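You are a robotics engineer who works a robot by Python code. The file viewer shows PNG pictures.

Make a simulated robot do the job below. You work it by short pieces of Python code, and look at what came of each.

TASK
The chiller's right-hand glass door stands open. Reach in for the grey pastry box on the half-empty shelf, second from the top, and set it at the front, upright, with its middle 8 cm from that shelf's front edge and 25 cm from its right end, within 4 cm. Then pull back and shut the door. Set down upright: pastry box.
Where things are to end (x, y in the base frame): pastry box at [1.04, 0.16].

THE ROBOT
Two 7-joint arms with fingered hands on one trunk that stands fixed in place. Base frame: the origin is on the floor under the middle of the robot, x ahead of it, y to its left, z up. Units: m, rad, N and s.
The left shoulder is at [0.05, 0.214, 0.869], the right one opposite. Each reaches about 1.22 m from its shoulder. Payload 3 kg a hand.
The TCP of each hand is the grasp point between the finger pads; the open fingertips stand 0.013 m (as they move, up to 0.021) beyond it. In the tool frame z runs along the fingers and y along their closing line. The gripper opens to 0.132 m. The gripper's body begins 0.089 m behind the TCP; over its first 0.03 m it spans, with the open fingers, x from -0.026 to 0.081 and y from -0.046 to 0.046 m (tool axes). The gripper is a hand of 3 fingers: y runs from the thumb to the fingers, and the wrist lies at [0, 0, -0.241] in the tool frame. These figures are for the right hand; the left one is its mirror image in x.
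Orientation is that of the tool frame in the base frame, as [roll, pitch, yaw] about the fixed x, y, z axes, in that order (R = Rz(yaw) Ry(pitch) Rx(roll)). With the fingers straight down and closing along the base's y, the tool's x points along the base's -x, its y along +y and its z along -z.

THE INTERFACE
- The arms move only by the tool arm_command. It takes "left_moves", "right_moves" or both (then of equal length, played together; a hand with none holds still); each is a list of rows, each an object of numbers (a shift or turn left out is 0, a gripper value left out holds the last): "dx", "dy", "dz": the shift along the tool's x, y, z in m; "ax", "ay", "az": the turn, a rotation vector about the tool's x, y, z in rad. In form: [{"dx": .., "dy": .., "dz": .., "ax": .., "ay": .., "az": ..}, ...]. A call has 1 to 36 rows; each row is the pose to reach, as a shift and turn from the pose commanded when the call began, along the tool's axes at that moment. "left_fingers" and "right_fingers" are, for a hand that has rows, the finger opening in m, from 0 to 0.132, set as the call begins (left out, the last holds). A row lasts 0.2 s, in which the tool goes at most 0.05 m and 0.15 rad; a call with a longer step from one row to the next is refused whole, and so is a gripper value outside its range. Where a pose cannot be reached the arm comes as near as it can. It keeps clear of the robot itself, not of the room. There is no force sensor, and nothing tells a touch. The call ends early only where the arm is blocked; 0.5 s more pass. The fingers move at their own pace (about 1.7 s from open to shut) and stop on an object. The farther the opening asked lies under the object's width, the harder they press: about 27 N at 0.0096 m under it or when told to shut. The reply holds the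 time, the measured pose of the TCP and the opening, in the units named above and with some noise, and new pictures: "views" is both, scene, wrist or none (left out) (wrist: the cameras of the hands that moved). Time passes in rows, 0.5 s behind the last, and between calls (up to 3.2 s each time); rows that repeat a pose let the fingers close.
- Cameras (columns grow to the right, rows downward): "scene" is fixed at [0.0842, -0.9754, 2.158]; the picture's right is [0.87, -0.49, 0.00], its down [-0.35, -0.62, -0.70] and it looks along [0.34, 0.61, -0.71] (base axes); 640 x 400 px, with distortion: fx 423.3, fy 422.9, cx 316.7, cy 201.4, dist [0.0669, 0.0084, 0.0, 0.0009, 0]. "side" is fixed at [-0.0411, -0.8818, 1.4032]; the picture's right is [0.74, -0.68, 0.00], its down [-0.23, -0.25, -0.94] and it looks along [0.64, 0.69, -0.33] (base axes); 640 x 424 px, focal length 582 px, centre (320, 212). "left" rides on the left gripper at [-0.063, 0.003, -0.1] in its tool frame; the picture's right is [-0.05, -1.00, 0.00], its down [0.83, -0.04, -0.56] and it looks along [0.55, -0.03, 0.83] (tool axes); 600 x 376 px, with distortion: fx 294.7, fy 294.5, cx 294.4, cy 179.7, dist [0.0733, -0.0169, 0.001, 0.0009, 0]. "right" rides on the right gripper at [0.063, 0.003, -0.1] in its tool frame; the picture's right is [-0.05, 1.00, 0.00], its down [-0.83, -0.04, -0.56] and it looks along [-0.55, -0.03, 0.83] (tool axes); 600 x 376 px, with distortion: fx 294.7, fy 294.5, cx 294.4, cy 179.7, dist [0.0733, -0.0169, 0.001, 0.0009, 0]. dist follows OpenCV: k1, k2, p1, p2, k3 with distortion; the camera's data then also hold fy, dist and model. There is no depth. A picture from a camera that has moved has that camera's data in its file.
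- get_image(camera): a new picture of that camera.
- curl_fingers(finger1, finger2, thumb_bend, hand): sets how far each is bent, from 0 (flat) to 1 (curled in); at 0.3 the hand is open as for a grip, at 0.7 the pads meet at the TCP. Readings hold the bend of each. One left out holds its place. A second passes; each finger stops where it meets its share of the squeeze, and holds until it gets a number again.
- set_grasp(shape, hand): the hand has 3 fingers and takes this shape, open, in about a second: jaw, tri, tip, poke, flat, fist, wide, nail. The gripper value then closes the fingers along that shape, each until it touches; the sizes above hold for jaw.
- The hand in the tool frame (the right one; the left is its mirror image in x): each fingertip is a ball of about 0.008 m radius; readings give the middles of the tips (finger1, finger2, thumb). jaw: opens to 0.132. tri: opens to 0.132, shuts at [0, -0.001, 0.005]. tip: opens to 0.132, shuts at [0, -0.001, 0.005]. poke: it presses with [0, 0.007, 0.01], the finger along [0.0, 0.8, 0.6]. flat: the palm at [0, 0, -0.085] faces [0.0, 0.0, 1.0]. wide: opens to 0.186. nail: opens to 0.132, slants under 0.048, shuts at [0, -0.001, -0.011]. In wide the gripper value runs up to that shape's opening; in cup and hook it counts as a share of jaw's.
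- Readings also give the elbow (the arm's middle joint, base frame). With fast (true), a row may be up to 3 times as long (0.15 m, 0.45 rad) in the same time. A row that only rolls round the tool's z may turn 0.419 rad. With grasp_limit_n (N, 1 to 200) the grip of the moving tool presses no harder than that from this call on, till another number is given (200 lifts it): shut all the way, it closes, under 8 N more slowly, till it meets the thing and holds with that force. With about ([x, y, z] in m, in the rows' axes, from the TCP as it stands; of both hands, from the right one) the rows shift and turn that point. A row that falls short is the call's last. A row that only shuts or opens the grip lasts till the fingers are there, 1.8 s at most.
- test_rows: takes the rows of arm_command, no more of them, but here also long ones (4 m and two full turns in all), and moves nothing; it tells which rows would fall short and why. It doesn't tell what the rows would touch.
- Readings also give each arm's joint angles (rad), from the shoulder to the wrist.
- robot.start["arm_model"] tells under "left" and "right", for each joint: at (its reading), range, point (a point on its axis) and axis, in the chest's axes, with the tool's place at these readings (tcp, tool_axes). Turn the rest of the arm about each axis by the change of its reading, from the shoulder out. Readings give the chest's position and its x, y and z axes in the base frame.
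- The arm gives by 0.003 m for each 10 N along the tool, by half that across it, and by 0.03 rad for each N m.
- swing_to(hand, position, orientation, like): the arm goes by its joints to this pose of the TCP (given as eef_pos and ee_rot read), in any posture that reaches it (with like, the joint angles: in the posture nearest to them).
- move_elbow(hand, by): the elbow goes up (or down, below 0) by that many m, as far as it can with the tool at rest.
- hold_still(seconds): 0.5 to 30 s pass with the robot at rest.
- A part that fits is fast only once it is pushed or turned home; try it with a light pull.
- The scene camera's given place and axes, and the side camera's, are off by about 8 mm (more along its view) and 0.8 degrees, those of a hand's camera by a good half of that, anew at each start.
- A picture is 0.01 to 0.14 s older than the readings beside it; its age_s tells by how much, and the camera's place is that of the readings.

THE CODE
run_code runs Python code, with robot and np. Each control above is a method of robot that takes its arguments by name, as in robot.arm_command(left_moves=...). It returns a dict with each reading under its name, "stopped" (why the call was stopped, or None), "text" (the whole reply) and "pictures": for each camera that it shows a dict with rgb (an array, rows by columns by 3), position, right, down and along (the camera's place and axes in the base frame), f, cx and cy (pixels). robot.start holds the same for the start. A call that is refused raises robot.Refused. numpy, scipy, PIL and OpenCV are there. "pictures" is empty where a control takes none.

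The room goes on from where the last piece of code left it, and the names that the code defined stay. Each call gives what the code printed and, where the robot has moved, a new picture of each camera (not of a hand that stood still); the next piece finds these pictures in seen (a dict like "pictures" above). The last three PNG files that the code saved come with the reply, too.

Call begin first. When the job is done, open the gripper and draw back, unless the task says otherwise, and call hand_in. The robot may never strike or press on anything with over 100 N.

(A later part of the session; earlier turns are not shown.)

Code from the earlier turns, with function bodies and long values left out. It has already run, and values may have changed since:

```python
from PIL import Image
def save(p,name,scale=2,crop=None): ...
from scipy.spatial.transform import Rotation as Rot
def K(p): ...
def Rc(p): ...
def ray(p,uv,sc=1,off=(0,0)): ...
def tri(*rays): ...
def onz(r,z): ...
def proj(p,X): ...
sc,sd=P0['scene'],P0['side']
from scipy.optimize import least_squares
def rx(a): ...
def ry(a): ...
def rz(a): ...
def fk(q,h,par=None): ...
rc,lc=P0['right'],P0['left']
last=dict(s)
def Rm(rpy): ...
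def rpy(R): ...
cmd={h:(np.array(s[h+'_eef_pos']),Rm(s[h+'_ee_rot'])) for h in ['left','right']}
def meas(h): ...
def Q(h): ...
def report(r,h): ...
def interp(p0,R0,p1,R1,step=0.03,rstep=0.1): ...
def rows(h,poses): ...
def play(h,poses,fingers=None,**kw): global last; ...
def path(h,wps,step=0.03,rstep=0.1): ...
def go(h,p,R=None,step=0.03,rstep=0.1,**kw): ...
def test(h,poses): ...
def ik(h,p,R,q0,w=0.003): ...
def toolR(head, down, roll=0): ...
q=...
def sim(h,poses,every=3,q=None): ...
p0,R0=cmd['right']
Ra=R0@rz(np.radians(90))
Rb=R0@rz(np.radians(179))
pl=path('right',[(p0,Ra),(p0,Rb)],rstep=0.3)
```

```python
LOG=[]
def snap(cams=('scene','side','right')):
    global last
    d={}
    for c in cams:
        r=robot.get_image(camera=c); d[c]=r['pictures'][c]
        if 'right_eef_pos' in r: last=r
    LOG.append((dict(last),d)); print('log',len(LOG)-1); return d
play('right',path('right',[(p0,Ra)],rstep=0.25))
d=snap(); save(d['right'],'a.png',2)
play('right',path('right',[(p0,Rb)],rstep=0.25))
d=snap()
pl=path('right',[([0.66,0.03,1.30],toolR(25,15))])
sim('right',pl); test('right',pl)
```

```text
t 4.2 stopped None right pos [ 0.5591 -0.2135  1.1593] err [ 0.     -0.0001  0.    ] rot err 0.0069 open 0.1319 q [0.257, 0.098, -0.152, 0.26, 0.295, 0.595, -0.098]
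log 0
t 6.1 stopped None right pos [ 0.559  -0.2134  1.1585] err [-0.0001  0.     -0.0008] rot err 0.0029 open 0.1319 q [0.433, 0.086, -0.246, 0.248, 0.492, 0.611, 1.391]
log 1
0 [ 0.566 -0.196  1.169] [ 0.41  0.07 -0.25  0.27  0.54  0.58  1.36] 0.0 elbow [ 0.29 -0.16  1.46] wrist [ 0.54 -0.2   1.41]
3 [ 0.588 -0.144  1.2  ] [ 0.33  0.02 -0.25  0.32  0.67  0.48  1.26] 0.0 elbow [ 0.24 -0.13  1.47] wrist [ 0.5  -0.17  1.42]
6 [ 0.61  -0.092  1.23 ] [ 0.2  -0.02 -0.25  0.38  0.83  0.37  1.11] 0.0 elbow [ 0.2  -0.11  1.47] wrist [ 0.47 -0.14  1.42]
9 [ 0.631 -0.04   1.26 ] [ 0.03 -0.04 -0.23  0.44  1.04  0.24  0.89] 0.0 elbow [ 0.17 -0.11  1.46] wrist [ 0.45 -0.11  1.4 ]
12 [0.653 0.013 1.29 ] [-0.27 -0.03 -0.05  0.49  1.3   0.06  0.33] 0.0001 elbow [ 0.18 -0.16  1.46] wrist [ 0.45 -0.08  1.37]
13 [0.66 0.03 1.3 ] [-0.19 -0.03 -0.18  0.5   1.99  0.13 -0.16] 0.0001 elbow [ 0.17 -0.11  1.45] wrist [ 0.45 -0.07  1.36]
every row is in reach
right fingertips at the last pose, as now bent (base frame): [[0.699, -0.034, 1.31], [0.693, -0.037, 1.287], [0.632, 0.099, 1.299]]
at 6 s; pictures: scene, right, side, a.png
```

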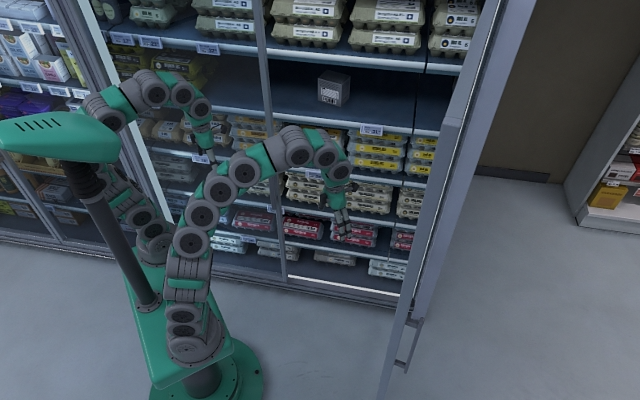

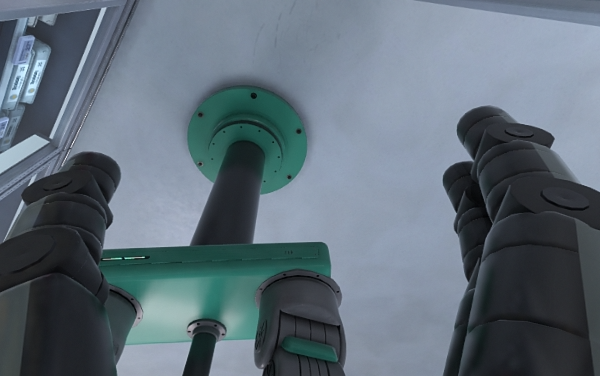

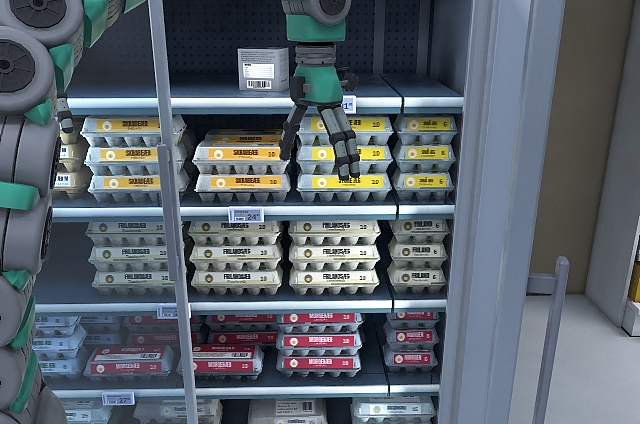

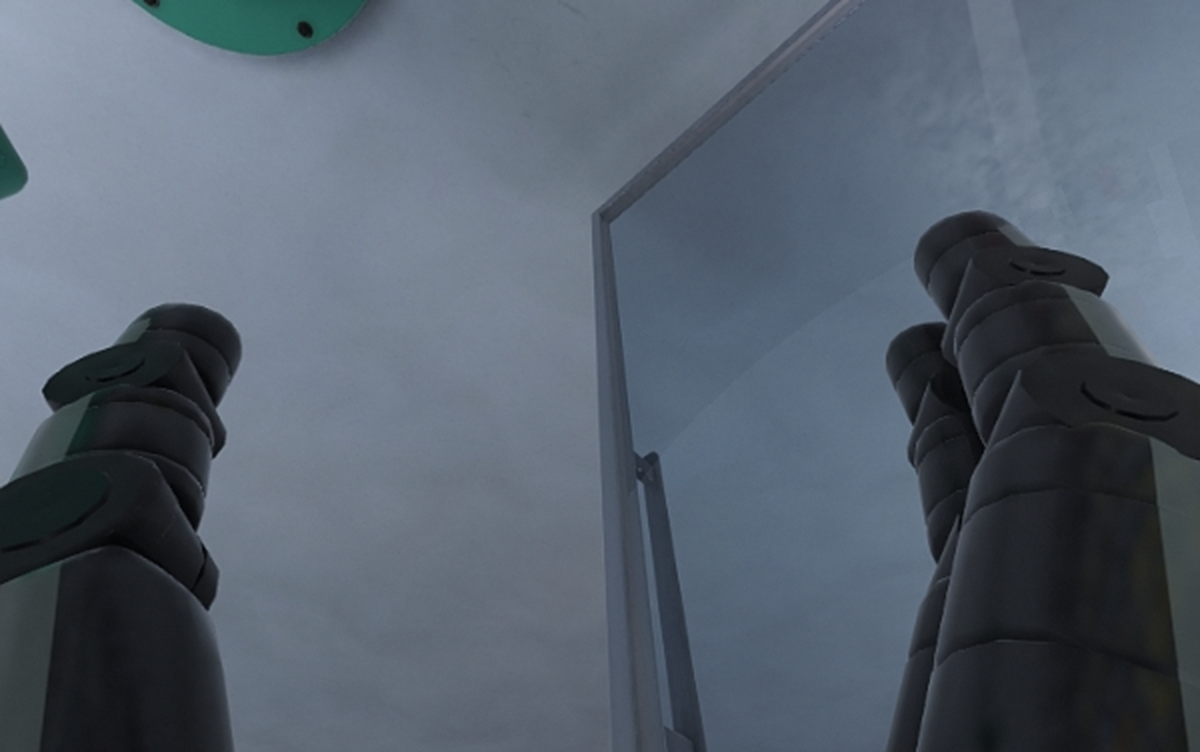

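```python
SH={'right':np.array([0.05,-0.2137,0]),'left':np.array([0.05,0.2137,0])}
def polar(h,head,r,z): a=np.radians(head); return SH[h]+np.array([r*np.cos(a),r*np.sin(a),z])
pL=polar('right',24,0.70,1.32);RL=toolR(24,5)
qL,e,er=ik('right',pL,RL,np.array([-np.radians(24),0,0,0.45,0,0,np.pi/2]));print(pL,qL,e,er)
def jsim(h,q1,q0=None,n=6):
    q0=Q(h) if q0 is None else q0
    for t in np.linspace(0,1,n):
        p,R,pts=fk(q0+(q1-q0)*t,h);print(round(t,2),p.round(3),R[:,2].round(2),'elbow',pts[8].round(2),'wrist',pts[12].round(2))
jsim('right',qL)
```

```text
[0.6895 0.071  1.32  ] [-0.4189  0.0091  0.      0.4972  0.     -0.1193  1.5708] 1.7141701174515755e-05 9.282154054355643e-05
0.0 [ 0.558 -0.213  1.158] [-0.01  0.   -1.  ] elbow [ 0.31 -0.17  1.45] wrist [ 0.56 -0.21  1.4 ]
0.2 [ 0.628 -0.199  1.17 ] [ 0.31 -0.03 -0.95] elbow [ 0.29 -0.16  1.46] wrist [ 0.55 -0.19  1.4 ]
0.4 [ 0.685 -0.167  1.197] [ 0.58 -0.02 -0.81] elbow [ 0.27 -0.15  1.46] wrist [ 0.54 -0.16  1.39]
0.6 [ 0.72  -0.111  1.232] [ 0.79  0.06 -0.61] elbow [ 0.25 -0.15  1.46] wrist [ 0.53 -0.13  1.38]
0.8 [ 0.725 -0.029  1.274] [ 0.91  0.21 -0.36] elbow [ 0.24 -0.14  1.45] wrist [ 0.51 -0.08  1.36]
1.0 [0.689 0.071 1.32 ] [ 0.91  0.41 -0.09] elbow [ 0.22 -0.14  1.44] wrist [ 0.47 -0.03  1.34]
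at 6 s; pictures: none, as the robot has not moved
```

```python
def swing(h,p,R,like):
    global last
    r=robot.swing_to(hand=h,position=[float(x) for x in p],orientation=[float(x) for x in rpy(R)],like=[float(x) for x in like]); last=r
    cmd[h]=(np.array(p,float),R); report(r,h)
    if r['stopped']: print(r['text'])
swing('right',pL,RL,qL)
d=snap(); save(d['right'],'a.png',2.5)
```

```text
t 10.0 stopped None right pos [0.6895 0.0718 1.3197] err [ 0.      0.0008 -0.0003] rot err 0.0029 open 0.1319 q [-0.415, 0.009, -0.005, 0.497, -0.007, -0.119, 1.587]
log 2
at 10 s; pictures: scene, right, side, a.png
```

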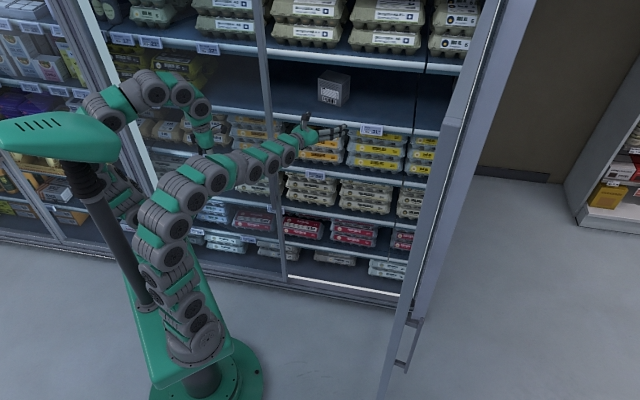

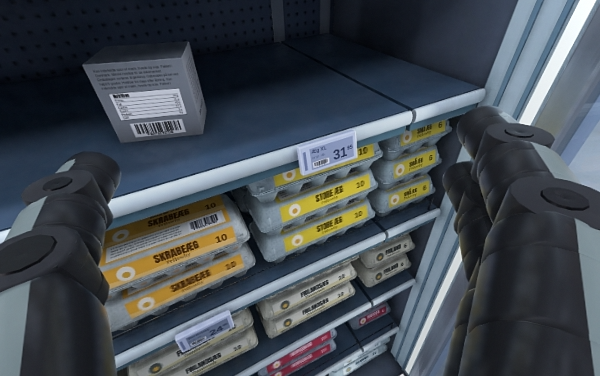

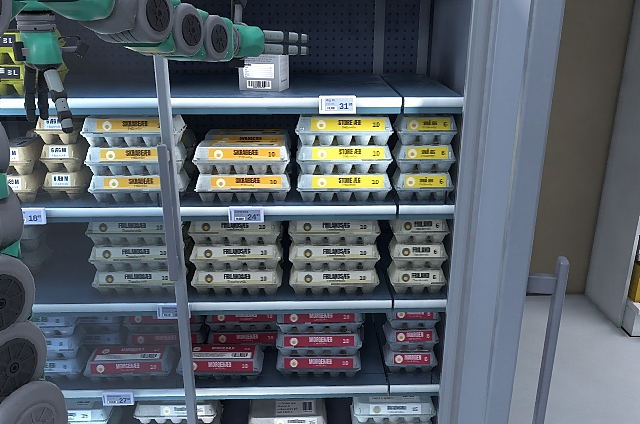

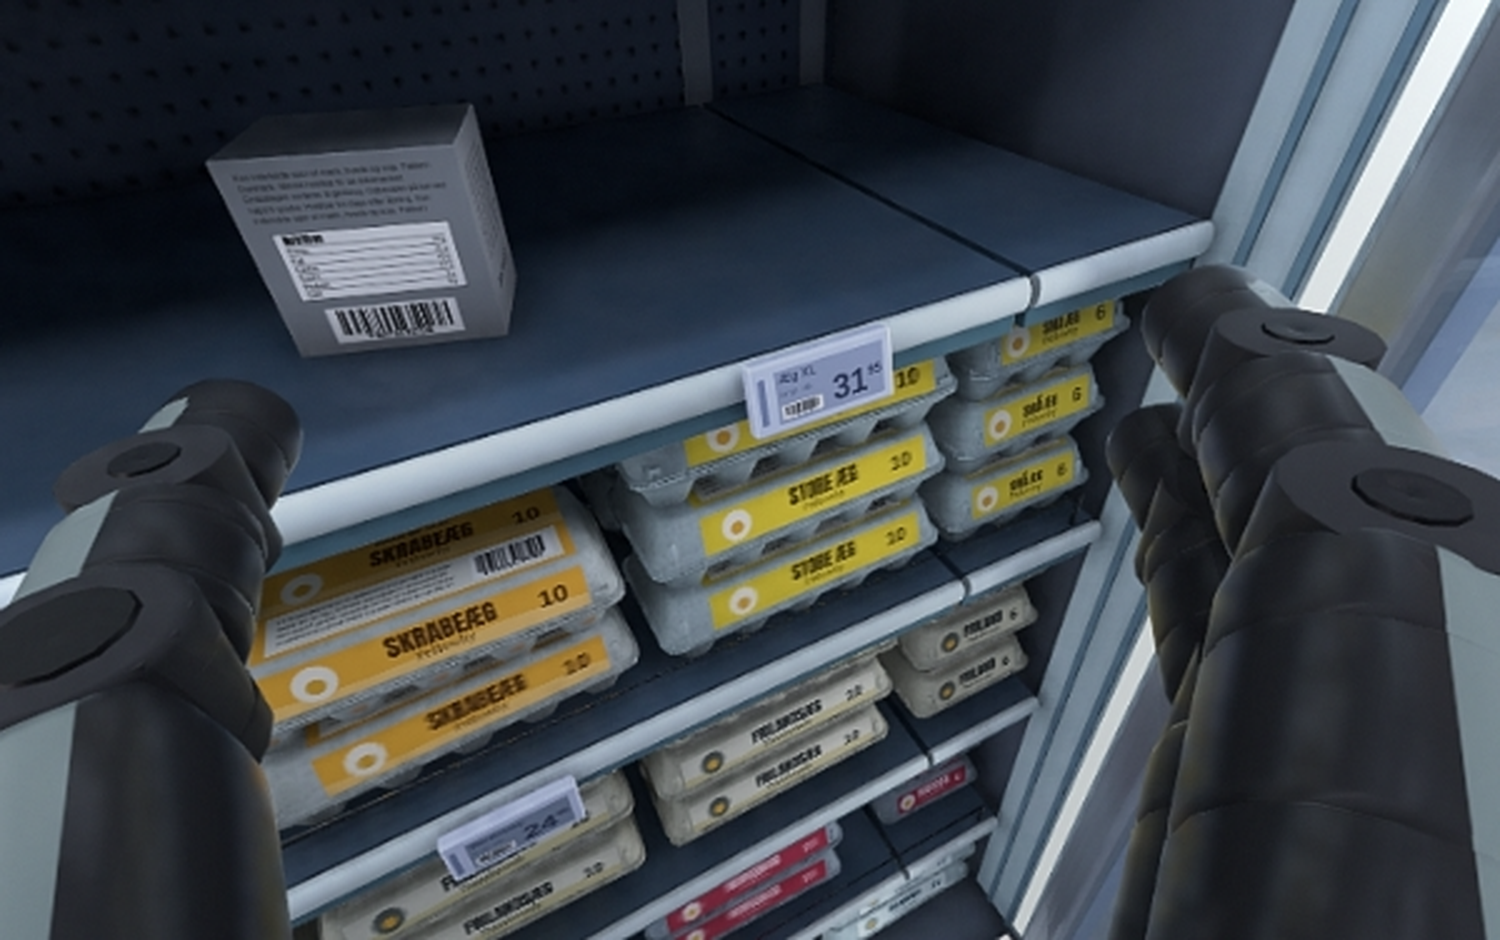

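```python
pl=path('right',[(polar('right',31,0.77,1.29),toolR(31,0))],step=0.02)
sim('right',pl)
play('right',pl)
d=snap(); save(d['right'],'a.png',2.5)
```

```text
0 [0.693 0.09  1.315] [-0.44  0.02 -0.01  0.5  -0.01 -0.13  1.59] 0.0 elbow [ 0.23 -0.13  1.44] wrist [ 0.48 -0.01  1.33]
3 [0.703 0.146 1.3  ] [-0.5   0.05 -0.01  0.48 -0.   -0.17  1.6 ] 0.0 elbow [ 0.26 -0.1   1.42] wrist [0.49 0.03 1.31]
5 [0.71  0.183 1.29 ] [-0.53  0.08 -0.01  0.47 -0.01 -0.19  1.6 ] 0.0 elbow [ 0.27 -0.07  1.41] wrist [0.5  0.06 1.29]
t 11.8 stopped None right pos [0.7093 0.1834 1.2908] err [-0.0007  0.0005  0.0008] rot err 0.005 open 0.1319 q [-0.541, 0.075, -0.005, 0.473, 0.01, -0.183, 1.573]
log 3
at 12 s; pictures: scene, right, side, a.png
```

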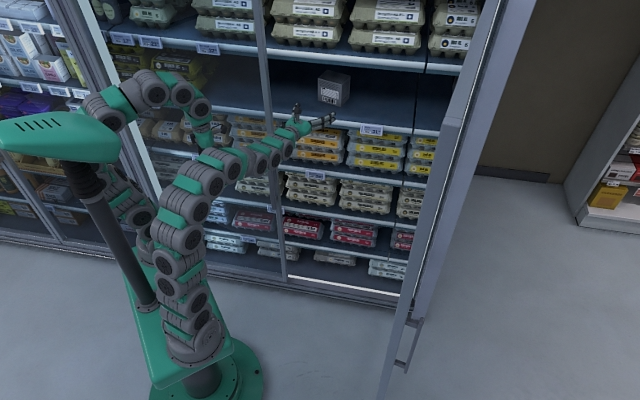

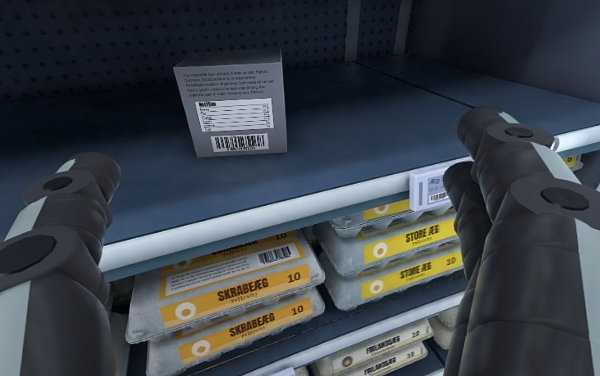

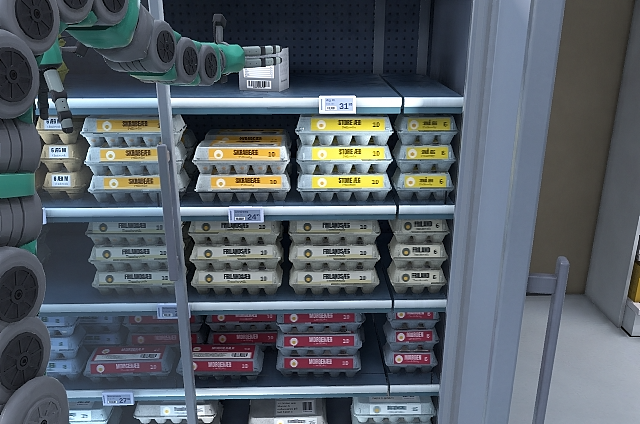

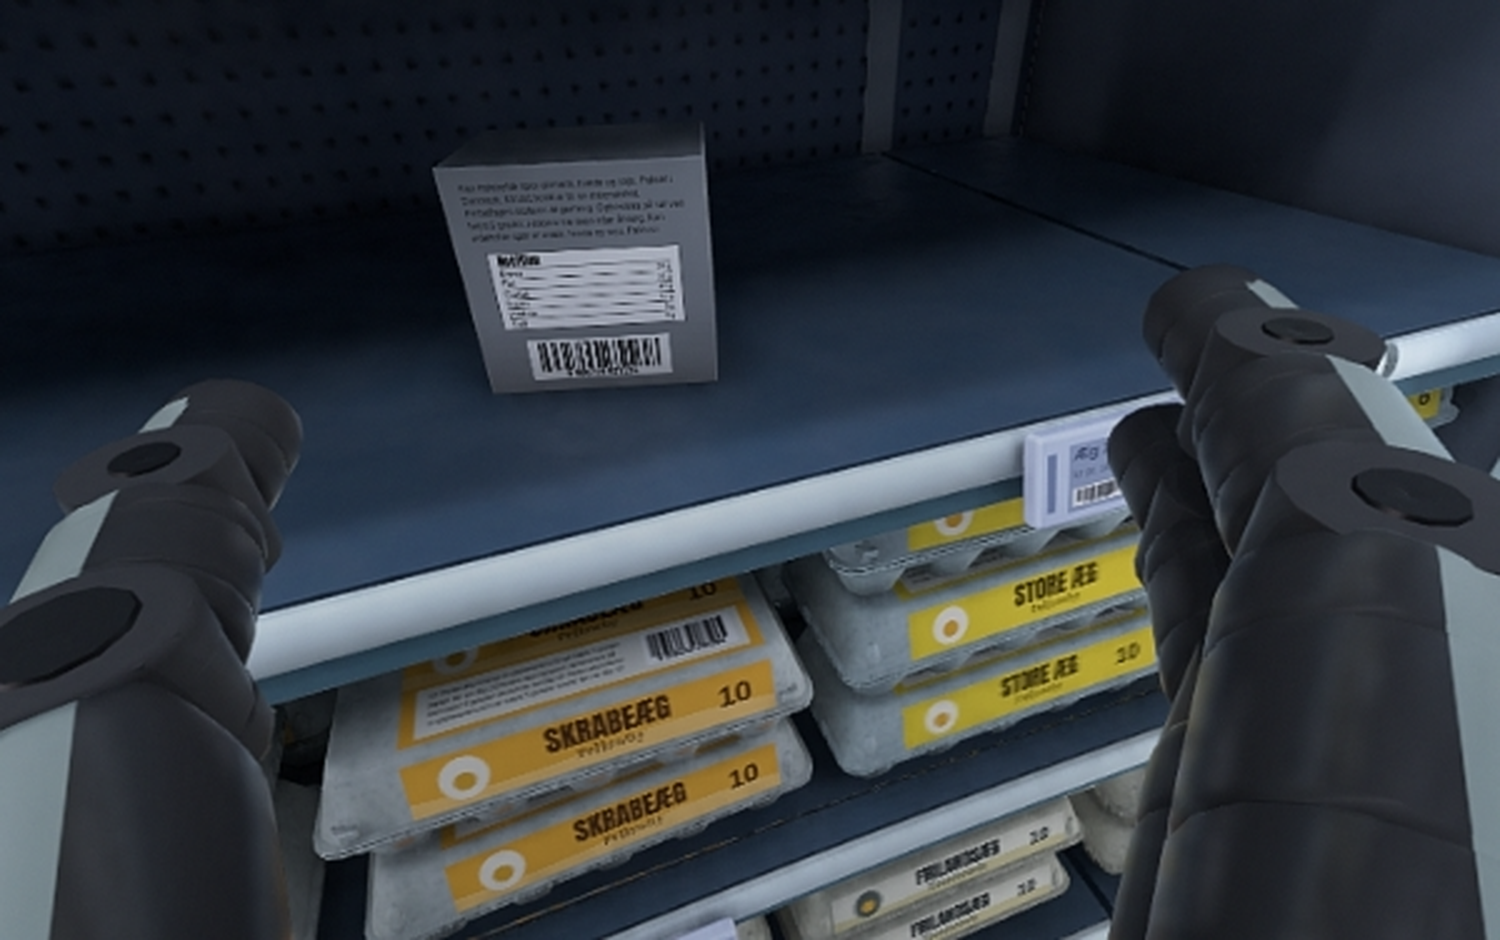

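```python
A=LOG[2][1]['right'];B=LOG[3][1]['right']
pts={'TL':((207,162),(434,168)),'TR':((455,142),(706,155)),'BL':((303,357),(494,393)),'BR':((509,334),(718,380)),'TRb':((471,103),(702,121)),'TLb':((262,116),(487,132)),'tagBL':((760,438),(1037,528)),'tagTL':((750,368),(1033,433)),'slitback':((708,105),(884,153)),'egg':((737,526),(950,627)),'egg2':((315,686),(464,778))}
X={}
for k,(a,b) in pts.items():
    X[k],e=tri(ray(A,a,2.5),ray(B,b,2.5));print(k,X[k],e)
print('w',np.linalg.norm(X['TL']-X['TR']),np.linalg.norm(X['BL']-X['BR']),'d',np.linalg.norm(X['TR']-X['TRb']))
for z in [1.19,1.2]:
    print(z,[onz(ray(A,uv,2.5),z)[:2] for uv in [(280,497),(745,366),(1030,276),(1208,220)]],[onz(ray(B,uv,2.5),z)[:2] for uv in [(262,617),(1025,428),(1499,311)]])
```

```text
TL [0.8233 0.3883 1.2895] [0.0001, 0.0001]
TR [0.8824 0.3006 1.2889] [0.0002, 0.0002]
BL [0.8206 0.3865 1.1909] [0.0004, 0.0004]
BR [0.8856 0.3049 1.1851] [0.0005, 0.0005]
TRb [0.9478 0.345  1.2872] [0.0001, 0.0001]
TLb [0.8788 0.4178 1.2915] [0.0009, 0.0009]
tagBL [0.8869 0.1529 1.15  ] [0.0007, 0.0007]
tagTL [0.9005 0.1631 1.1847] [0.0017, 0.0017]
slitback [1.3822 0.4163 1.1755] [0.0013, 0.0013]
egg [0.9234 0.1884 1.0381] [0.0009, 0.0009]
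egg2 [0.7277 0.3583 1.0383] [0.0012, 0.0012]
w 0.10571085335419095 0.10443879158311688 d 0.07903449245459326
1.19 [array([0.735, 0.304]), array([0.891 , 0.1614]), array([1.0316, 0.0432]), array([ 1.1374, -0.0468])] [array([0.6872, 0.3461]), array([0.8974, 0.1662]), array([1.09  , 0.0044])]
1.2 [array([0.7285, 0.2903]), array([0.8767, 0.1549]), array([1.0103, 0.0425]), array([ 1.1109, -0.043 ])] [array([0.6834, 0.3329]), array([0.8808, 0.164 ]), array([1.0617, 0.012 ])]
at 12 s; pictures: none, as the robot has not moved
```

```python
from PIL import ImageDraw
def tips(r,h='right'):
    return np.array(r[h+'_eef_pos'])+np.array(r[h+'_fingertips'])@Rm(r[h+'_ee_rot']).T
def ov(p,Xs,name=None,scale=2.5,crop=None,rad=None,lines=()):
    im=Image.fromarray(p['rgb']); off=np.zeros(2)
    if crop: im=im.crop(crop); off=np.array(crop[:2])
    im=im.resize((int(im.width*scale),int(im.height*scale)),Image.LANCZOS); dr=ImageDraw.Draw(im)
    f=lambda X:(proj(p,X)-off+.5)*scale-.5
    for X_ in Xs:
        u,v=f(X_)[0]; dr.ellipse([u-2,v-2,u+2,v+2],fill='red')
        if rad:
            d=X_-p['position'];dn=d/np.linalg.norm(d);a=np.cross(dn,[0,0,1.]);a/=np.linalg.norm(a);b=np.cross(dn,a)
            c=[tuple(x) for x in f([X_+rad*(np.cos(t)*a+np.sin(t)*b) for t in np.linspace(0,2*np.pi,30)])];dr.line(c,fill='yellow')
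    for a,b in lines:
        dr.line([tuple(x) for x in f(np.linspace(a,b,20))],fill='lime')
    if name: im.save(name)
    return im
ov(B,tips(LOG[3][0]),'a.png',2.5,rad=0.008)
W=Image.new('RGB',(1600,1200))
for i,k in enumerate([0,1,2,3]):
    for j,c in enumerate(['side','scene']):
        p=LOG[k][1][c];T=tips(LOG[k][0]);u,v=proj(p,T.mean(0))[0].astype(int)
        W.paste(ov(p,T,None,5,(u-40,v-40,u+40,v+40),rad=0.008),(400*i,400*j))
W.crop((0,0,1600,800)).save('b.png')
```

```text
at 12 s; pictures: a.png, b.png
```

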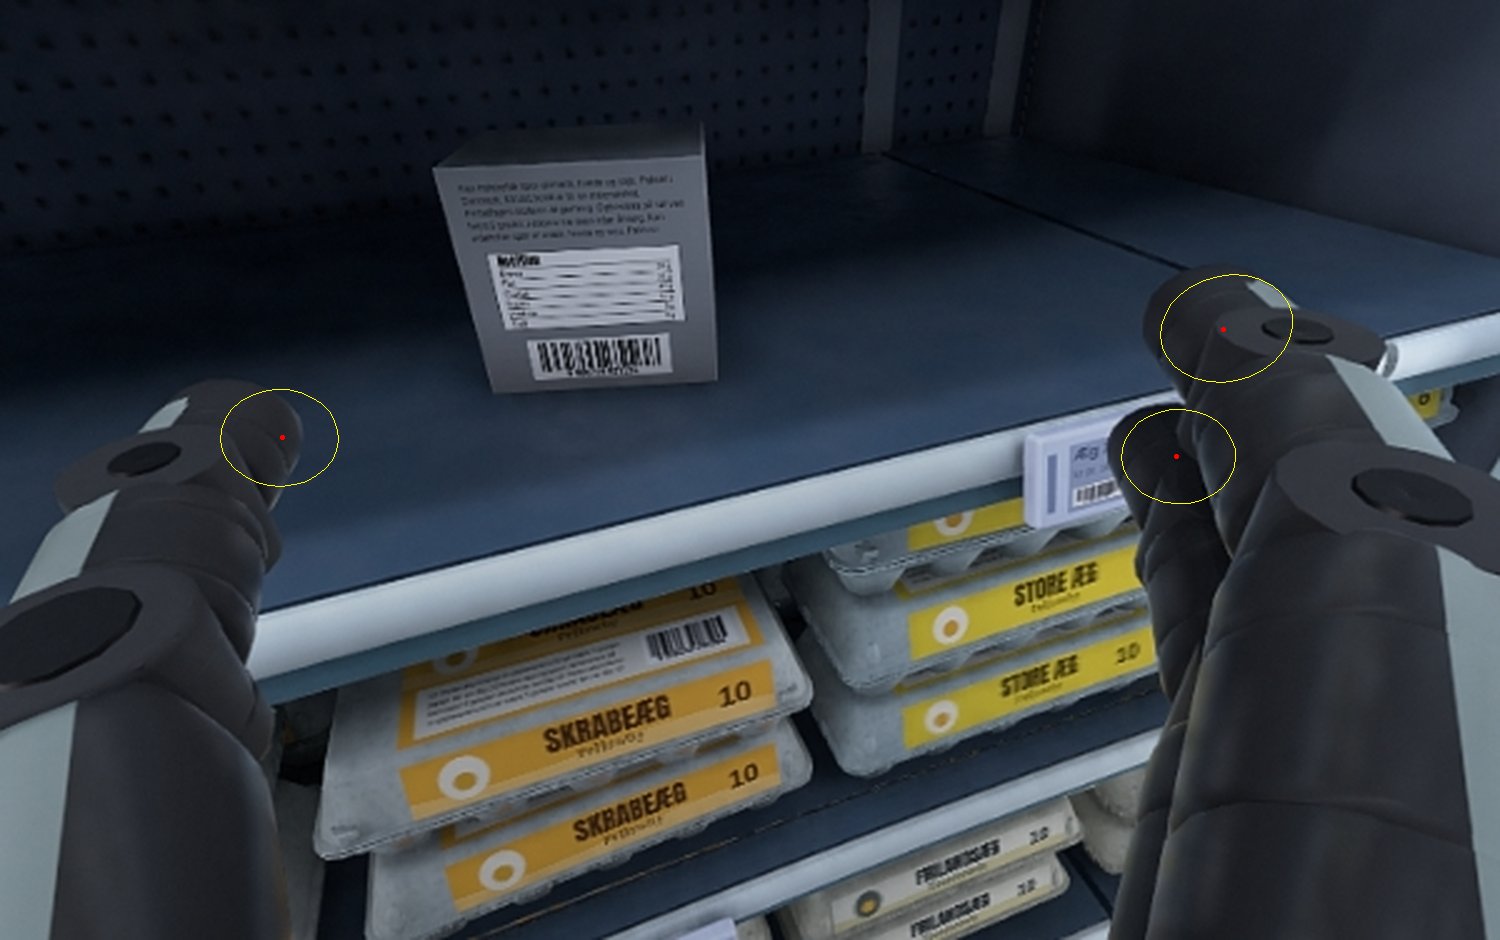

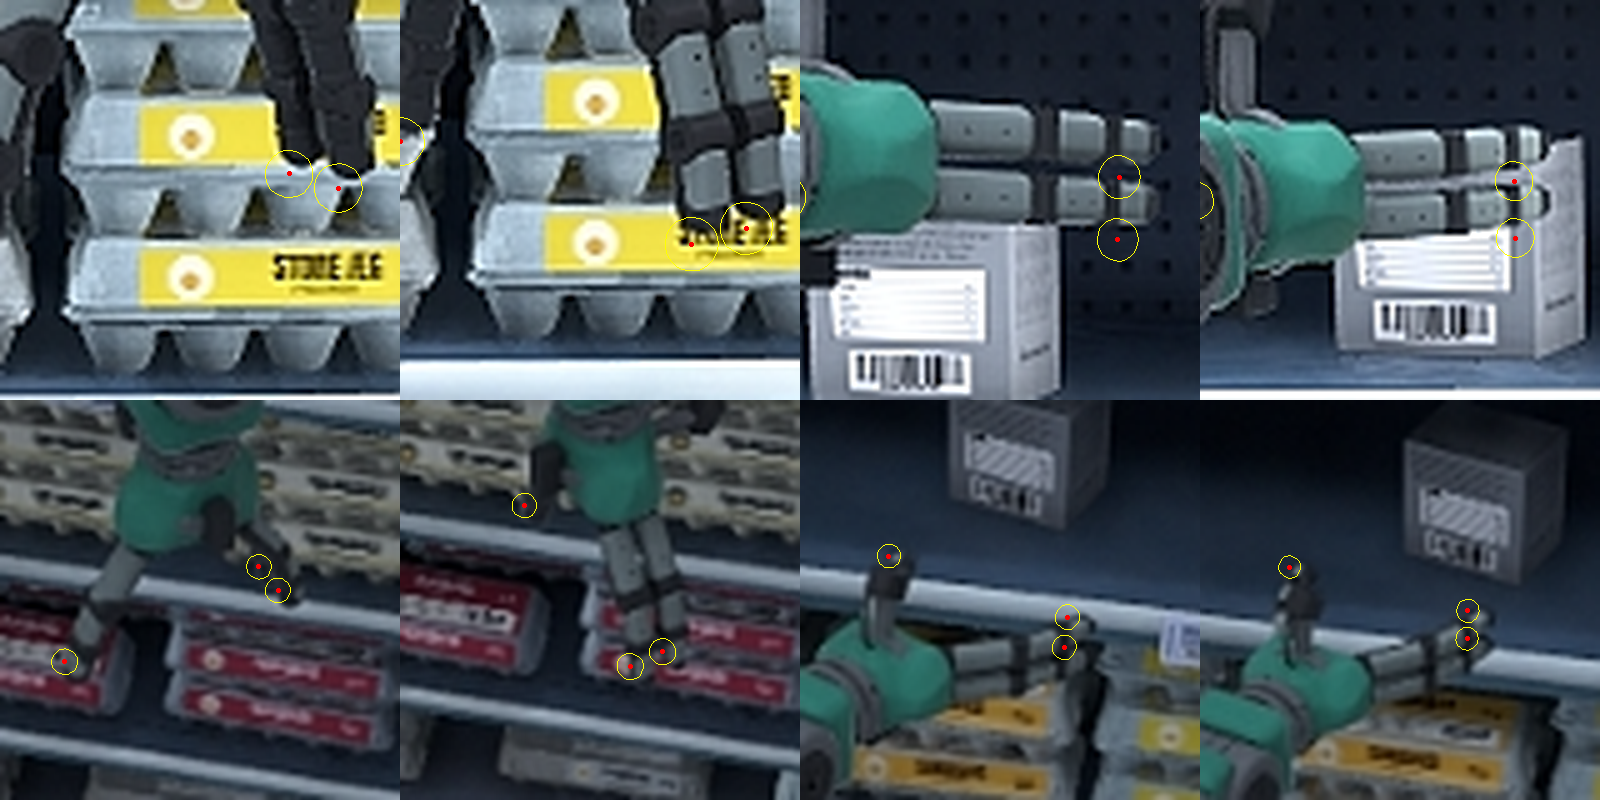

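```python
V={'sc':('scene',sc),'sd':('side',sd),'r0':('right',rc),'l0':('left',lc),'A':('right',A),'B':('right',B),'r1':('right',LOG[0][1]['right'])}
def px(uv,s_=2.5): return (np.array(uv,float)+.5)/s_-.5
OBS={}
def add(name,**kw):
    OBS.setdefault(name,{}).update({k:px(v) for k,v in kw.items()})
for k,(a,b) in pts.items(): add(k,A=a,B=b)
add('TL',sc=(795,195),sd=(595,122));add('BL',sc=(795,251),sd=(599,224));add('TR',sc=(855,210),sd=(695,122));add('TRb',sc=(876,189),sd=(720,120));add('BR',sc=(852,267))
add('slit2',sc=(1033,320),sd=(1005,243),A=(1030,276));add('slitback',sd=(951,186))
add('slit3',sc=(1006,447),sd=(994,514),A=(962,575),r0=(1058,752))
add('slit4',sd=(981,750),r0=(965,537),A=(927,752));add('slit5',sd=(972,962),r0=(912,415),sc=(973,645),A=(904,868))
add('tag31',sc=(928,324),sd=(843,261),A=(822,382));add('tag24',sc=(786,434),sd=(615,537),A=(513,827))
add('egg',sd=(804,385));add('egg2',sd=(546,386))
add('lh_top',l0=(497,362),sd=(405,366));add('lh_bot',l0=(655,92),sd=(434,700))
add('h_top',sc=(1055,795),sd=(1408,645));add('h_bot',r0=(103,210),sc=(1015,932),r1=(818,570))
add('dcorner',r0=(462,28),l0=(1355,22),r1=(741,267))
add('ldcorner',r0=(1125,3),sc=(717,705))
KN=[] # (view kind, picture, X, uv, sigma)
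def kn(kind,p,X_,d,s_,sig): KN.append((kind,p,X_,proj(p,X_)[0]+np.array(d)/s_,sig))
T=tips(LOG[3][0])
for i,dv in [(2,(-39,-9)),(0,(-18,-10)),(1,(-14,-5))]: kn('right',B,T[i],dv,2.5,2.0)
for k,dv,dw in [(0,(10,-35),(14,1)),(1,(10,-36),(13,-1)),(2,(21,-36),(14,4)),(3,(12,-35),(15,5))]:
    T=tips(LOG[k][0]); m=T[:2].mean(0); kn('side',sd,m,dv,5,0.7); kn('scene',sc,m,dw,5,0.7)
kinds=['scene','side','right','left']
CAL={k:np.zeros(6) for k in kinds}
def cal(kind,p,c=None):
    c=CAL[kind] if c is None else c
    R=Rc(p); q=dict(p); q['position']=p['position']+R@c[:3]; R2=R@Rot.from_rotvec(c[3:]).as_matrix()
    q['right'],q['down'],q['along']=R2.T; return q
def BA():
    names=list(OBS); x0=[np.zeros(24)]
    for n in names: x0.append(tri(*[ray(V[v][1],uv) for v,uv in OBS[n].items()])[0])
    x0=np.concatenate(x0)
    def f(x):
        C={k:x[6*i:6*i+6] for i,k in enumerate(kinds)};r=[]
        for k in kinds:
            sg=np.array([.006,.006,.012,.01,.01,.01])*(1 if k in('scene','side') else .6); r+=list(C[k]/sg)
        VV={v:cal(k,p,C[k]) for v,(k,p) in V.items()}
        for i,n in enumerate(names):
            for v,uv in OBS[n].items(): r+=list((proj(VV[v],x[24+3*i:27+3*i])[0]-uv)/1.0)
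        for k,p,X_,uv,sig in KN: r+=list((proj(cal(k,p,C[k]),X_)[0]-uv)/sig)
        return np.array(r)
    r=least_squares(f,x0,loss='soft_l1',x_scale=0.01)
    for i,k in enumerate(kinds): CAL[k]=r.x[6*i:6*i+6];print(k,CAL[k])
    print('rms',np.sqrt(np.mean(r.fun**2)))
    out={}
    for i,n in enumerate(names):
        out[n]=r.x[24+3*i:27+3*i];print(n,out[n],[round(float(np.linalg.norm(proj(cal(*V[v]),out[n])[0]-uv)),1) for v,uv in OBS[n].items()])
    return out
X=BA()
```

```text
scene [ 0.0023 -0.002  -0.016  -0.0016 -0.0084 -0.0027]
side [ 0.0016 -0.0003 -0.0069 -0.0131 -0.0061  0.0007]
right [0.0015 0.0013 0.0021 0.0013 0.016  0.0052]
left [-0.0005  0.0004  0.0073 -0.0027  0.0003 -0.0019]
rms 0.9204957676131215
TL [0.837  0.3936 1.2834] [0.7, 1.1, 0.4, 0.4]
TR [0.8938 0.3    1.2845] [0.4, 0.2, 0.4, 0.2]
BL [0.8371 0.3951 1.1794] [0.4, 0.6, 0.6, 0.1]
BR [0.897  0.3035 1.1785] [0.5, 0.5, 0.2]
TRb [0.9621 0.3448 1.2822] [0.4, 0.8, 0.1, 0.7]
TLb [0.8914 0.4192 1.2866] [0.2, 0.2]
tagBL [0.8942 0.1477 1.1449] [0.6, 0.4]
tagTL [0.9087 0.1581 1.1803] [1.8, 1.0]
slitback [1.3956 0.405  1.1716] [0.5, 1.0, 0.4]
egg [0.9339 0.1832 1.0293] [0.4, 0.4, 0.1]
egg2 [0.7367 0.3589 1.0293] [0.8, 0.5, 0.1]
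slit2 [1.0639 0.0352 1.1756] [1.1, 0.4, 0.6]
slit3 [1.0681 0.0359 0.8918] [3.0, 1.2, 1.0, 6.6]
slit4 [1.0617 0.0347 0.6179] [0.6, 1.6, 0.5]
slit5 [1.0631 0.0344 0.3381] [0.2, 0.1, 1.2, 0.5]
tag31 [0.9302 0.1247 1.1627] [0.3, 0.5, 0.4]
tag24 [0.7548 0.2781 0.8827] [0.6, 0.7, 0.3]
lh_top [0.5365 0.2682 1.1011] [0.2, 0.8]
lh_bot [0.5449 0.2624 0.7737] [0.7, 5.5]
h_top [ 0.6163 -0.6048  1.1036] [0.9, 0.4]
h_bot [ 0.6213 -0.6107  0.7598] [0.6, 1.8, 4.0]
dcorner [ 0.5653 -0.5402  0.1737] [0.7, 0.2, 1.5]
ldcorner [0.5931 0.3402 0.0504] [0.1, 0.3]
at 12 s; pictures: none, as the robot has not moved
```

```python
scC,sdC=cal('scene',sc),cal('side',sd)
def vline(*rs):
    return tri(*[(np.r_[o[:2],0],np.r_[d[:2],0]/np.linalg.norm(d[:2])) for o,d in rs])[0][:2]
print('left door edge',vline(ray(scC,(660,60),2.5),ray(sdC,(418,200),2.5)),vline(ray(scC,(636,60),2.5),ray(sdC,(385,200),2.5)))
HB=32.8; nb=np.array([np.cos(np.radians(HB)),np.sin(np.radians(HB)),0]); F=np.array([0.866,0.348,1.247])
pl=path('right',[([0.765,0.245,1.27],toolR(HB,0)),(F-0.06*nb,toolR(HB,0))],step=0.02)
sim('right',pl)
play('right',pl)
last=robot.set_grasp(shape='wide',hand='right');print(last['right_opening'],last['right_fingertips'])
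d=snap(); ov(cal('right',d['right']),[X[k] for k in ['TL','TR','BL','BR']]+list(tips(last)),'a.png')
```

```text
left door edge [0.6084 0.3503] [0.5712 0.341 ]
0 [0.721 0.195 1.286] [-0.55  0.09 -0.    0.46 -0.   -0.18  1.58] 0.0 elbow [ 0.29 -0.07  1.4 ] wrist [0.51 0.07 1.29]
3 [0.754 0.233 1.274] [-0.56  0.14 -0.    0.42 -0.   -0.17  1.58] 0.0 elbow [ 0.32 -0.04  1.38] wrist [0.55 0.1  1.27]
6 [0.785 0.273 1.261] [-0.57  0.18 -0.02  0.37  0.04 -0.15  1.56] 0.0 elbow [ 0.35 -0.01  1.36] wrist [0.58 0.14 1.26]
9 [0.816 0.315 1.247] [-0.58  0.23 -0.03  0.31  0.15 -0.12  1.49] 0.0 elbow [0.38 0.03 1.33] wrist [0.61 0.18 1.25]
t 14.3 stopped None right pos [0.8143 0.316  1.2465] err [-0.0013  0.0005 -0.0005] rot err 0.0048 open 0.1319 q [-0.541, 0.23, -0.068, 0.311, 0.159, -0.119, 1.529]
0.1838 [[0.0124, 0.1002, -0.0112], [-0.012, 0.0999, -0.0108], [0.0004, -0.1021, -0.0144]]
log 4
at 15 s; pictures: scene, right, side, a.png
```

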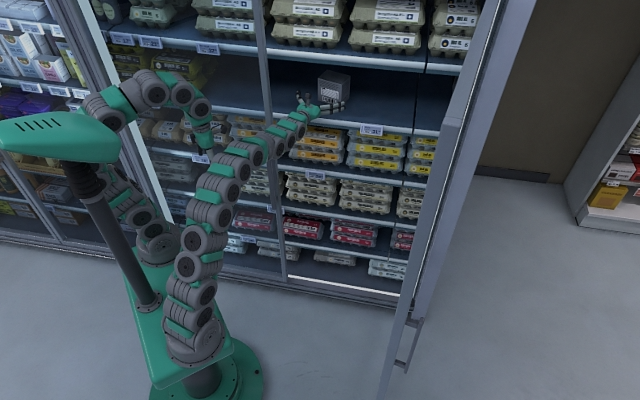

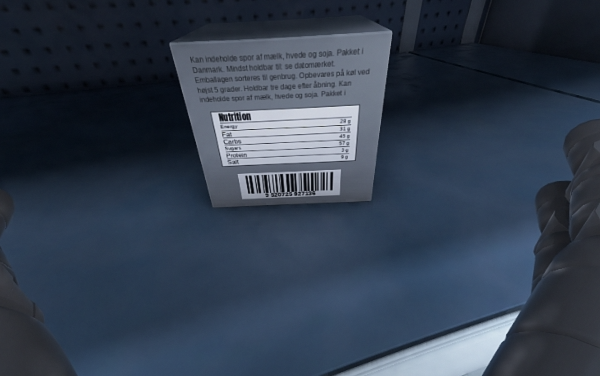

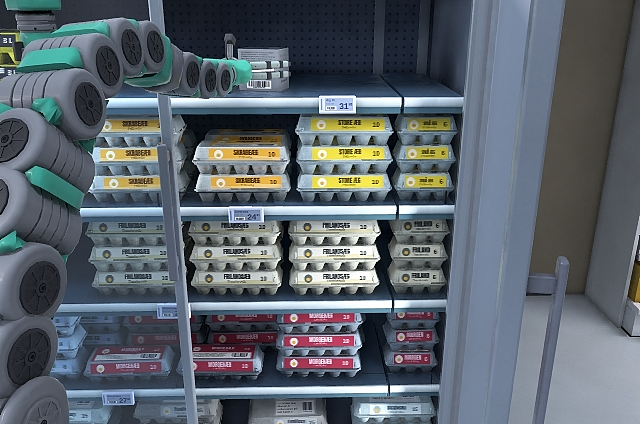

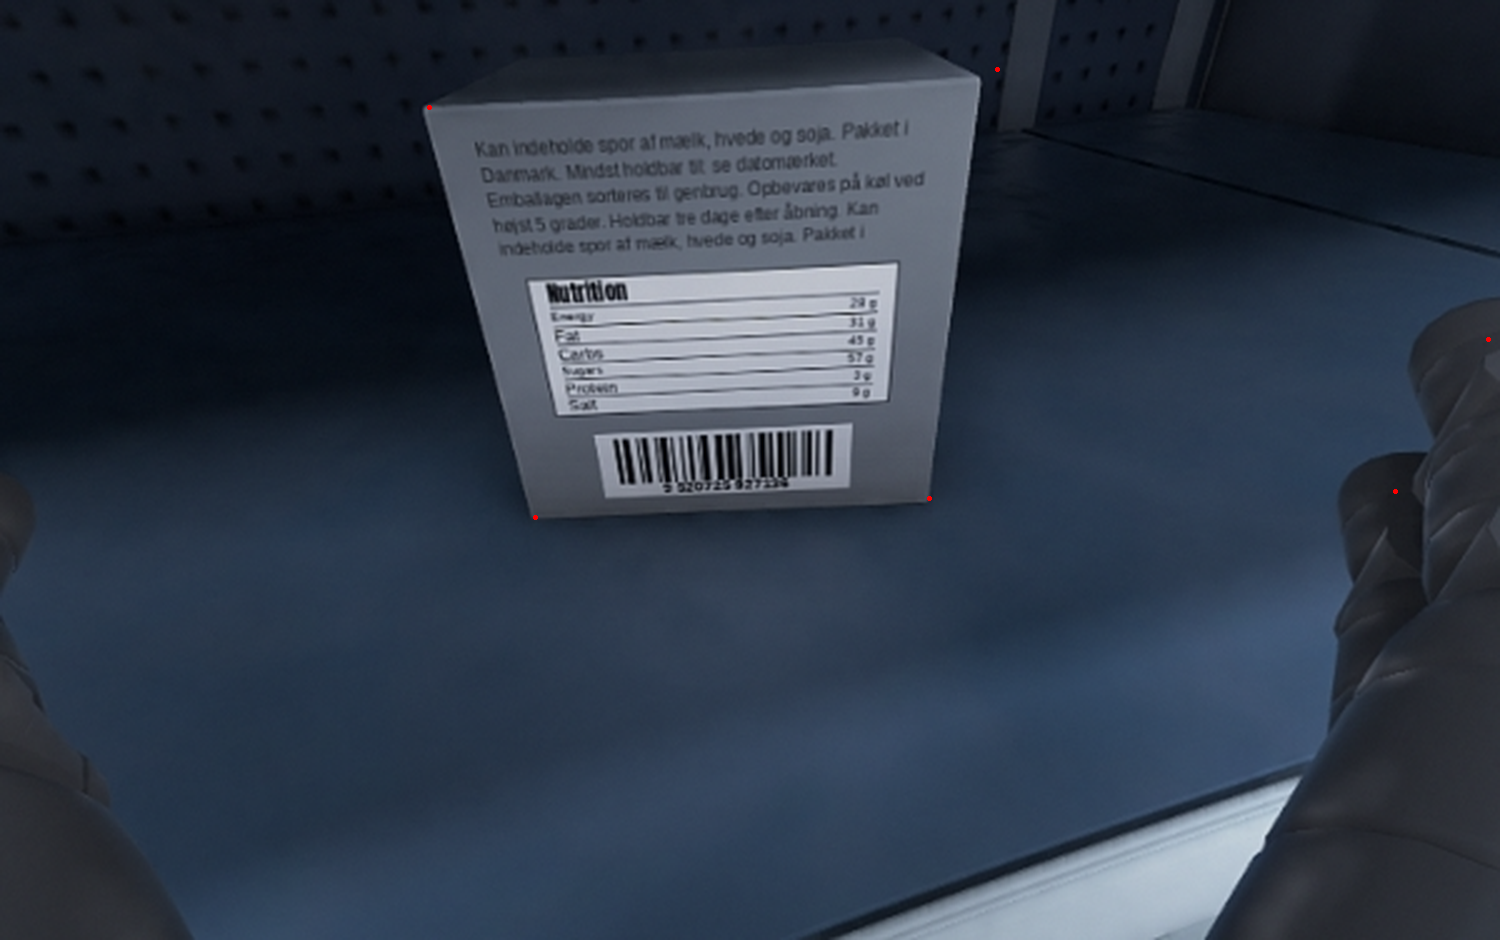

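```python
V['C']=('right',LOG[4][1]['right'])
add('TL',C=(424,107));add('TR',C=(980,77));add('BL',C=(533,518));add('BR',C=(931,501));add('TRb',C=(908,38));add('slitback',C=(1022,131))
del OBS['slit3']['r0']
X=BA()
fc=(X['TL']+X['TR']+X['BL']+X['BR'])/4; w=(X['TL']+X['BL']-X['TR']-X['BR'])/2
print('front centre',fc,'width',np.linalg.norm(w),'heading',np.degrees(np.arctan2(w[1],w[0]))-90,'depth',np.linalg.norm(X['TRb']-X['TR']))
p,R=meas('right');print('in tool',R.T@(fc-p))
```

```text
scene [ 0.0021 -0.0012 -0.0154 -0.0009 -0.0083 -0.0034]
side [ 0.002   0.0007 -0.0051 -0.0118 -0.0064 -0.0008]
right [0.0019 0.0014 0.0024 0.0028 0.0141 0.0032]
left [-0.0004  0.0003  0.0086 -0.003   0.0001 -0.0017]
rms 0.7116107585219085
TL [0.8365 0.3943 1.2836] [0.8, 1.1, 0.5, 0.5, 0.3]
TR [0.898  0.3045 1.2829] [0.3, 1.4, 0.2, 0.9, 0.4]
BL [0.8367 0.3953 1.1797] [0.4, 0.7, 0.6, 0.1, 0.1]
BR [0.8952 0.3026 1.1799] [0.5, 0.7, 0.1, 0.1]
TRb [0.96   0.3437 1.2831] [0.4, 0.9, 0.2, 0.9, 0.2]
TLb [0.8898 0.4183 1.2873] [0.2, 0.2]
tagBL [0.8945 0.1482 1.1454] [0.6, 0.5]
tagTL [0.9089 0.1586 1.1809] [1.9, 1.0]
slitback [1.4009 0.41   1.1717] [0.8, 0.9, 0.5, 0.4]
egg [0.9344 0.1838 1.0299] [0.5, 0.5, 0.1]
egg2 [0.7369 0.3589 1.0297] [0.9, 0.6, 0.1]
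slit2 [1.0642 0.0361 1.1762] [0.9, 0.4, 0.6]
slit3 [1.0677 0.0378 0.8969] [2.1, 0.5, 0.2]
slit4 [1.0632 0.0354 0.6182] [0.8, 2.9, 0.6]
slit5 [1.0642 0.0348 0.3388] [0.5, 1.3, 1.1, 0.6]
tag31 [0.9303 0.1253 1.1632] [0.2, 0.5, 0.3]
tag24 [0.7551 0.2782 0.8832] [0.6, 0.8, 0.3]
lh_top [0.5364 0.2677 1.1011] [0.2, 0.8]
lh_bot [0.5445 0.2621 0.7745] [0.6, 5.0]
h_top [ 0.6163 -0.6043  1.104 ] [0.8, 0.3]
h_bot [ 0.6205 -0.6105  0.7617] [0.7, 1.6, 3.0]
dcorner [ 0.5639 -0.5435  0.1679] [0.4, 0.1, 0.7]
ldcorner [0.5892 0.3273 0.0716] [0.1, 0.2]
front centre [0.8666 0.3492 1.2315] width 0.10924039488903602 heading 33.320462171044 depth 0.07337139552408163
in tool [-0.0148  0.0007  0.062 ]
at 15 s; pictures: none, as the robot has not moved
```

```python
HB=33.2; nb=np.array([np.cos(np.radians(HB)),np.sin(np.radians(HB)),0]); G=np.array([0.8666,0.3492,1.243])+0.027*nb
pl=path('right',[(G,toolR(HB,0))],step=0.012)
sim('right',pl)
play('right',pl,fingers=0.165)
print(last['right_fingertips'],last['right_elbow'])
d=snap(); save(d['side'],'a.png',5,(120,10,380,130))
```

```text
0 [0.825 0.322 1.247] [-0.54  0.24 -0.07  0.29  0.17 -0.11  1.51] 0.0 elbow [0.39 0.03 1.32] wrist [0.62 0.19 1.25]
3 [0.852 0.34  1.245] [-0.54  0.28 -0.06  0.24  0.22 -0.08  1.44] 0.0 elbow [0.41 0.05 1.3 ] wrist [0.65 0.21 1.24]
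6 [0.88  0.358 1.244] [-0.6   0.32 -0.01  0.18  0.32 -0.04  1.27] 0.0 elbow [0.44 0.06 1.27] wrist [0.68 0.23 1.24]
7 [0.889 0.364 1.243] [-0.66  0.34  0.03  0.15  0.36 -0.02  1.18] 0.0001 elbow [0.45 0.07 1.26] wrist [0.69 0.23 1.24]
t 17.5 stopped None right pos [0.8888 0.364  1.2437] err [-0.0004  0.      0.0007] rot err 0.0041 open 0.1633 q [-0.658, 0.34, 0.03, 0.154, 0.417, -0.026, 1.121]
[[0.0118, 0.0902, -0.0057], [-0.0116, 0.0904, -0.0042], [0.0, -0.0914, -0.0058]] [0.4487, 0.0676, 1.2554]
log 5
at 17 s; pictures: scene, right, side, a.png
```

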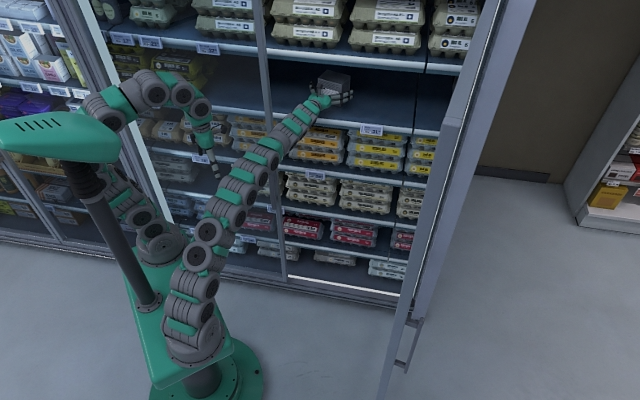

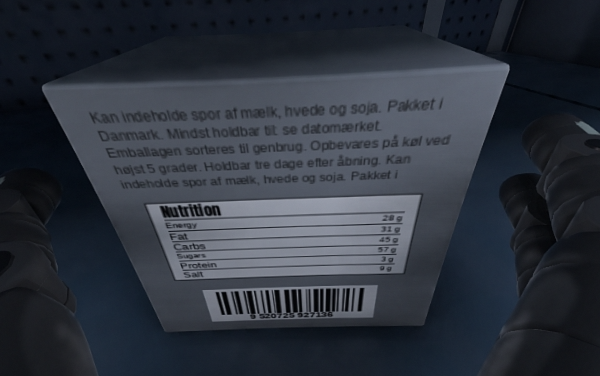

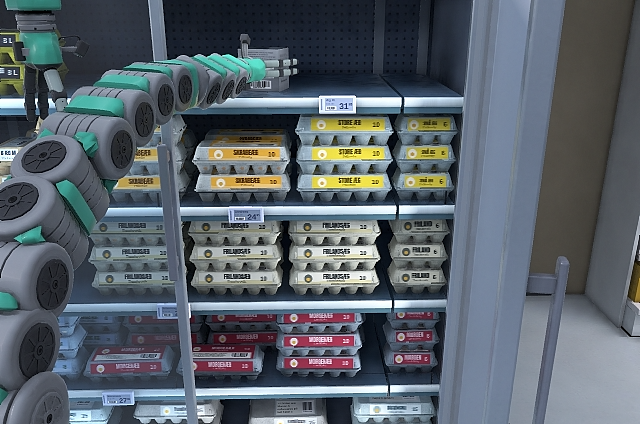

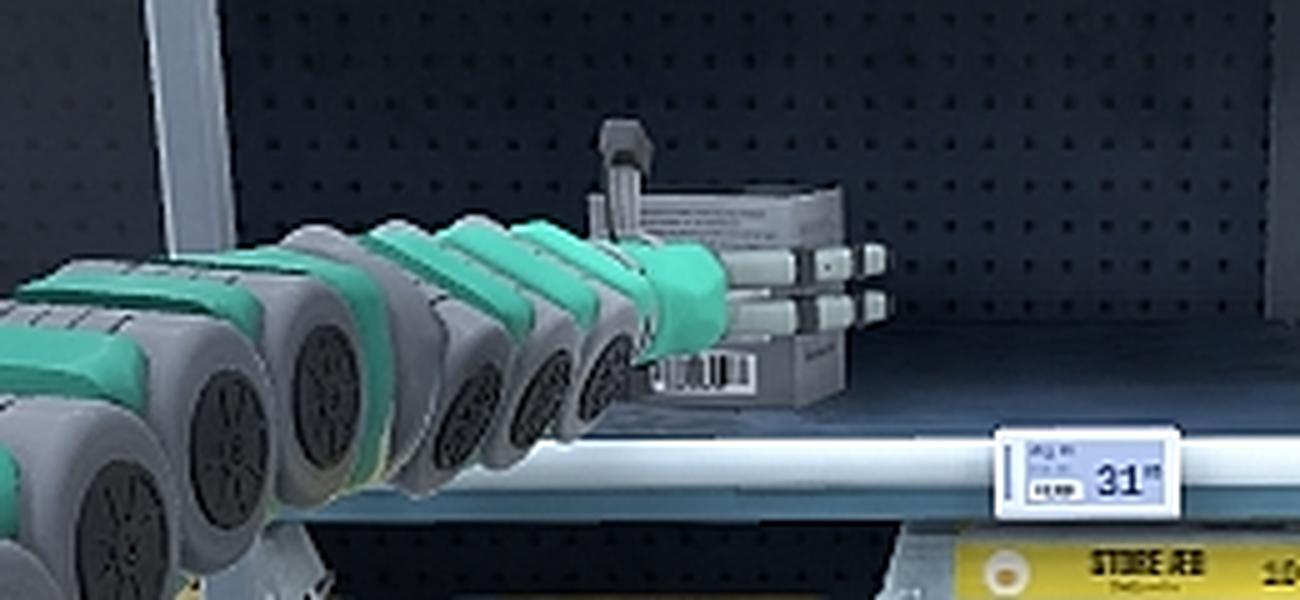

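```python
play('right',[cmd['right']]*3,fingers=0.125,grasp_limit_n=14)
print(last['right_fingertips'])
play('right',[cmd['right']]*6,fingers=0.085,grasp_limit_n=14)
print(last['right_fingertips'],last['right_bend'])
d=snap(); save(d['side'],'a.png',5,(120,10,380,130))
```

```text
t 19.4 stopped None right pos [0.889  0.3635 1.2436] err [-0.0002 -0.0005  0.0006] rot err 0.0054 open 0.1238 q [-0.651, 0.34, 0.026, 0.155, 0.417, -0.026, 1.127]
[[0.0121, 0.0691, 0.0051], [-0.0118, 0.0701, 0.0047], [0.0013, -0.0706, 0.0034]]
t 21.3 stopped None right pos [0.889  0.3635 1.2435] err [-0.0002 -0.0005  0.0005] rot err 0.0054 open 0.1049 q [-0.658, 0.34, 0.03, 0.155, 0.419, -0.026, 1.121]
[[0.0115, 0.0605, 0.0044], [-0.0128, 0.0606, 0.0045], [0.0004, -0.061, 0.005]] [0.39, 0.39, 0.38]
log 6
at 21 s; pictures: scene, right, side, a.png
```

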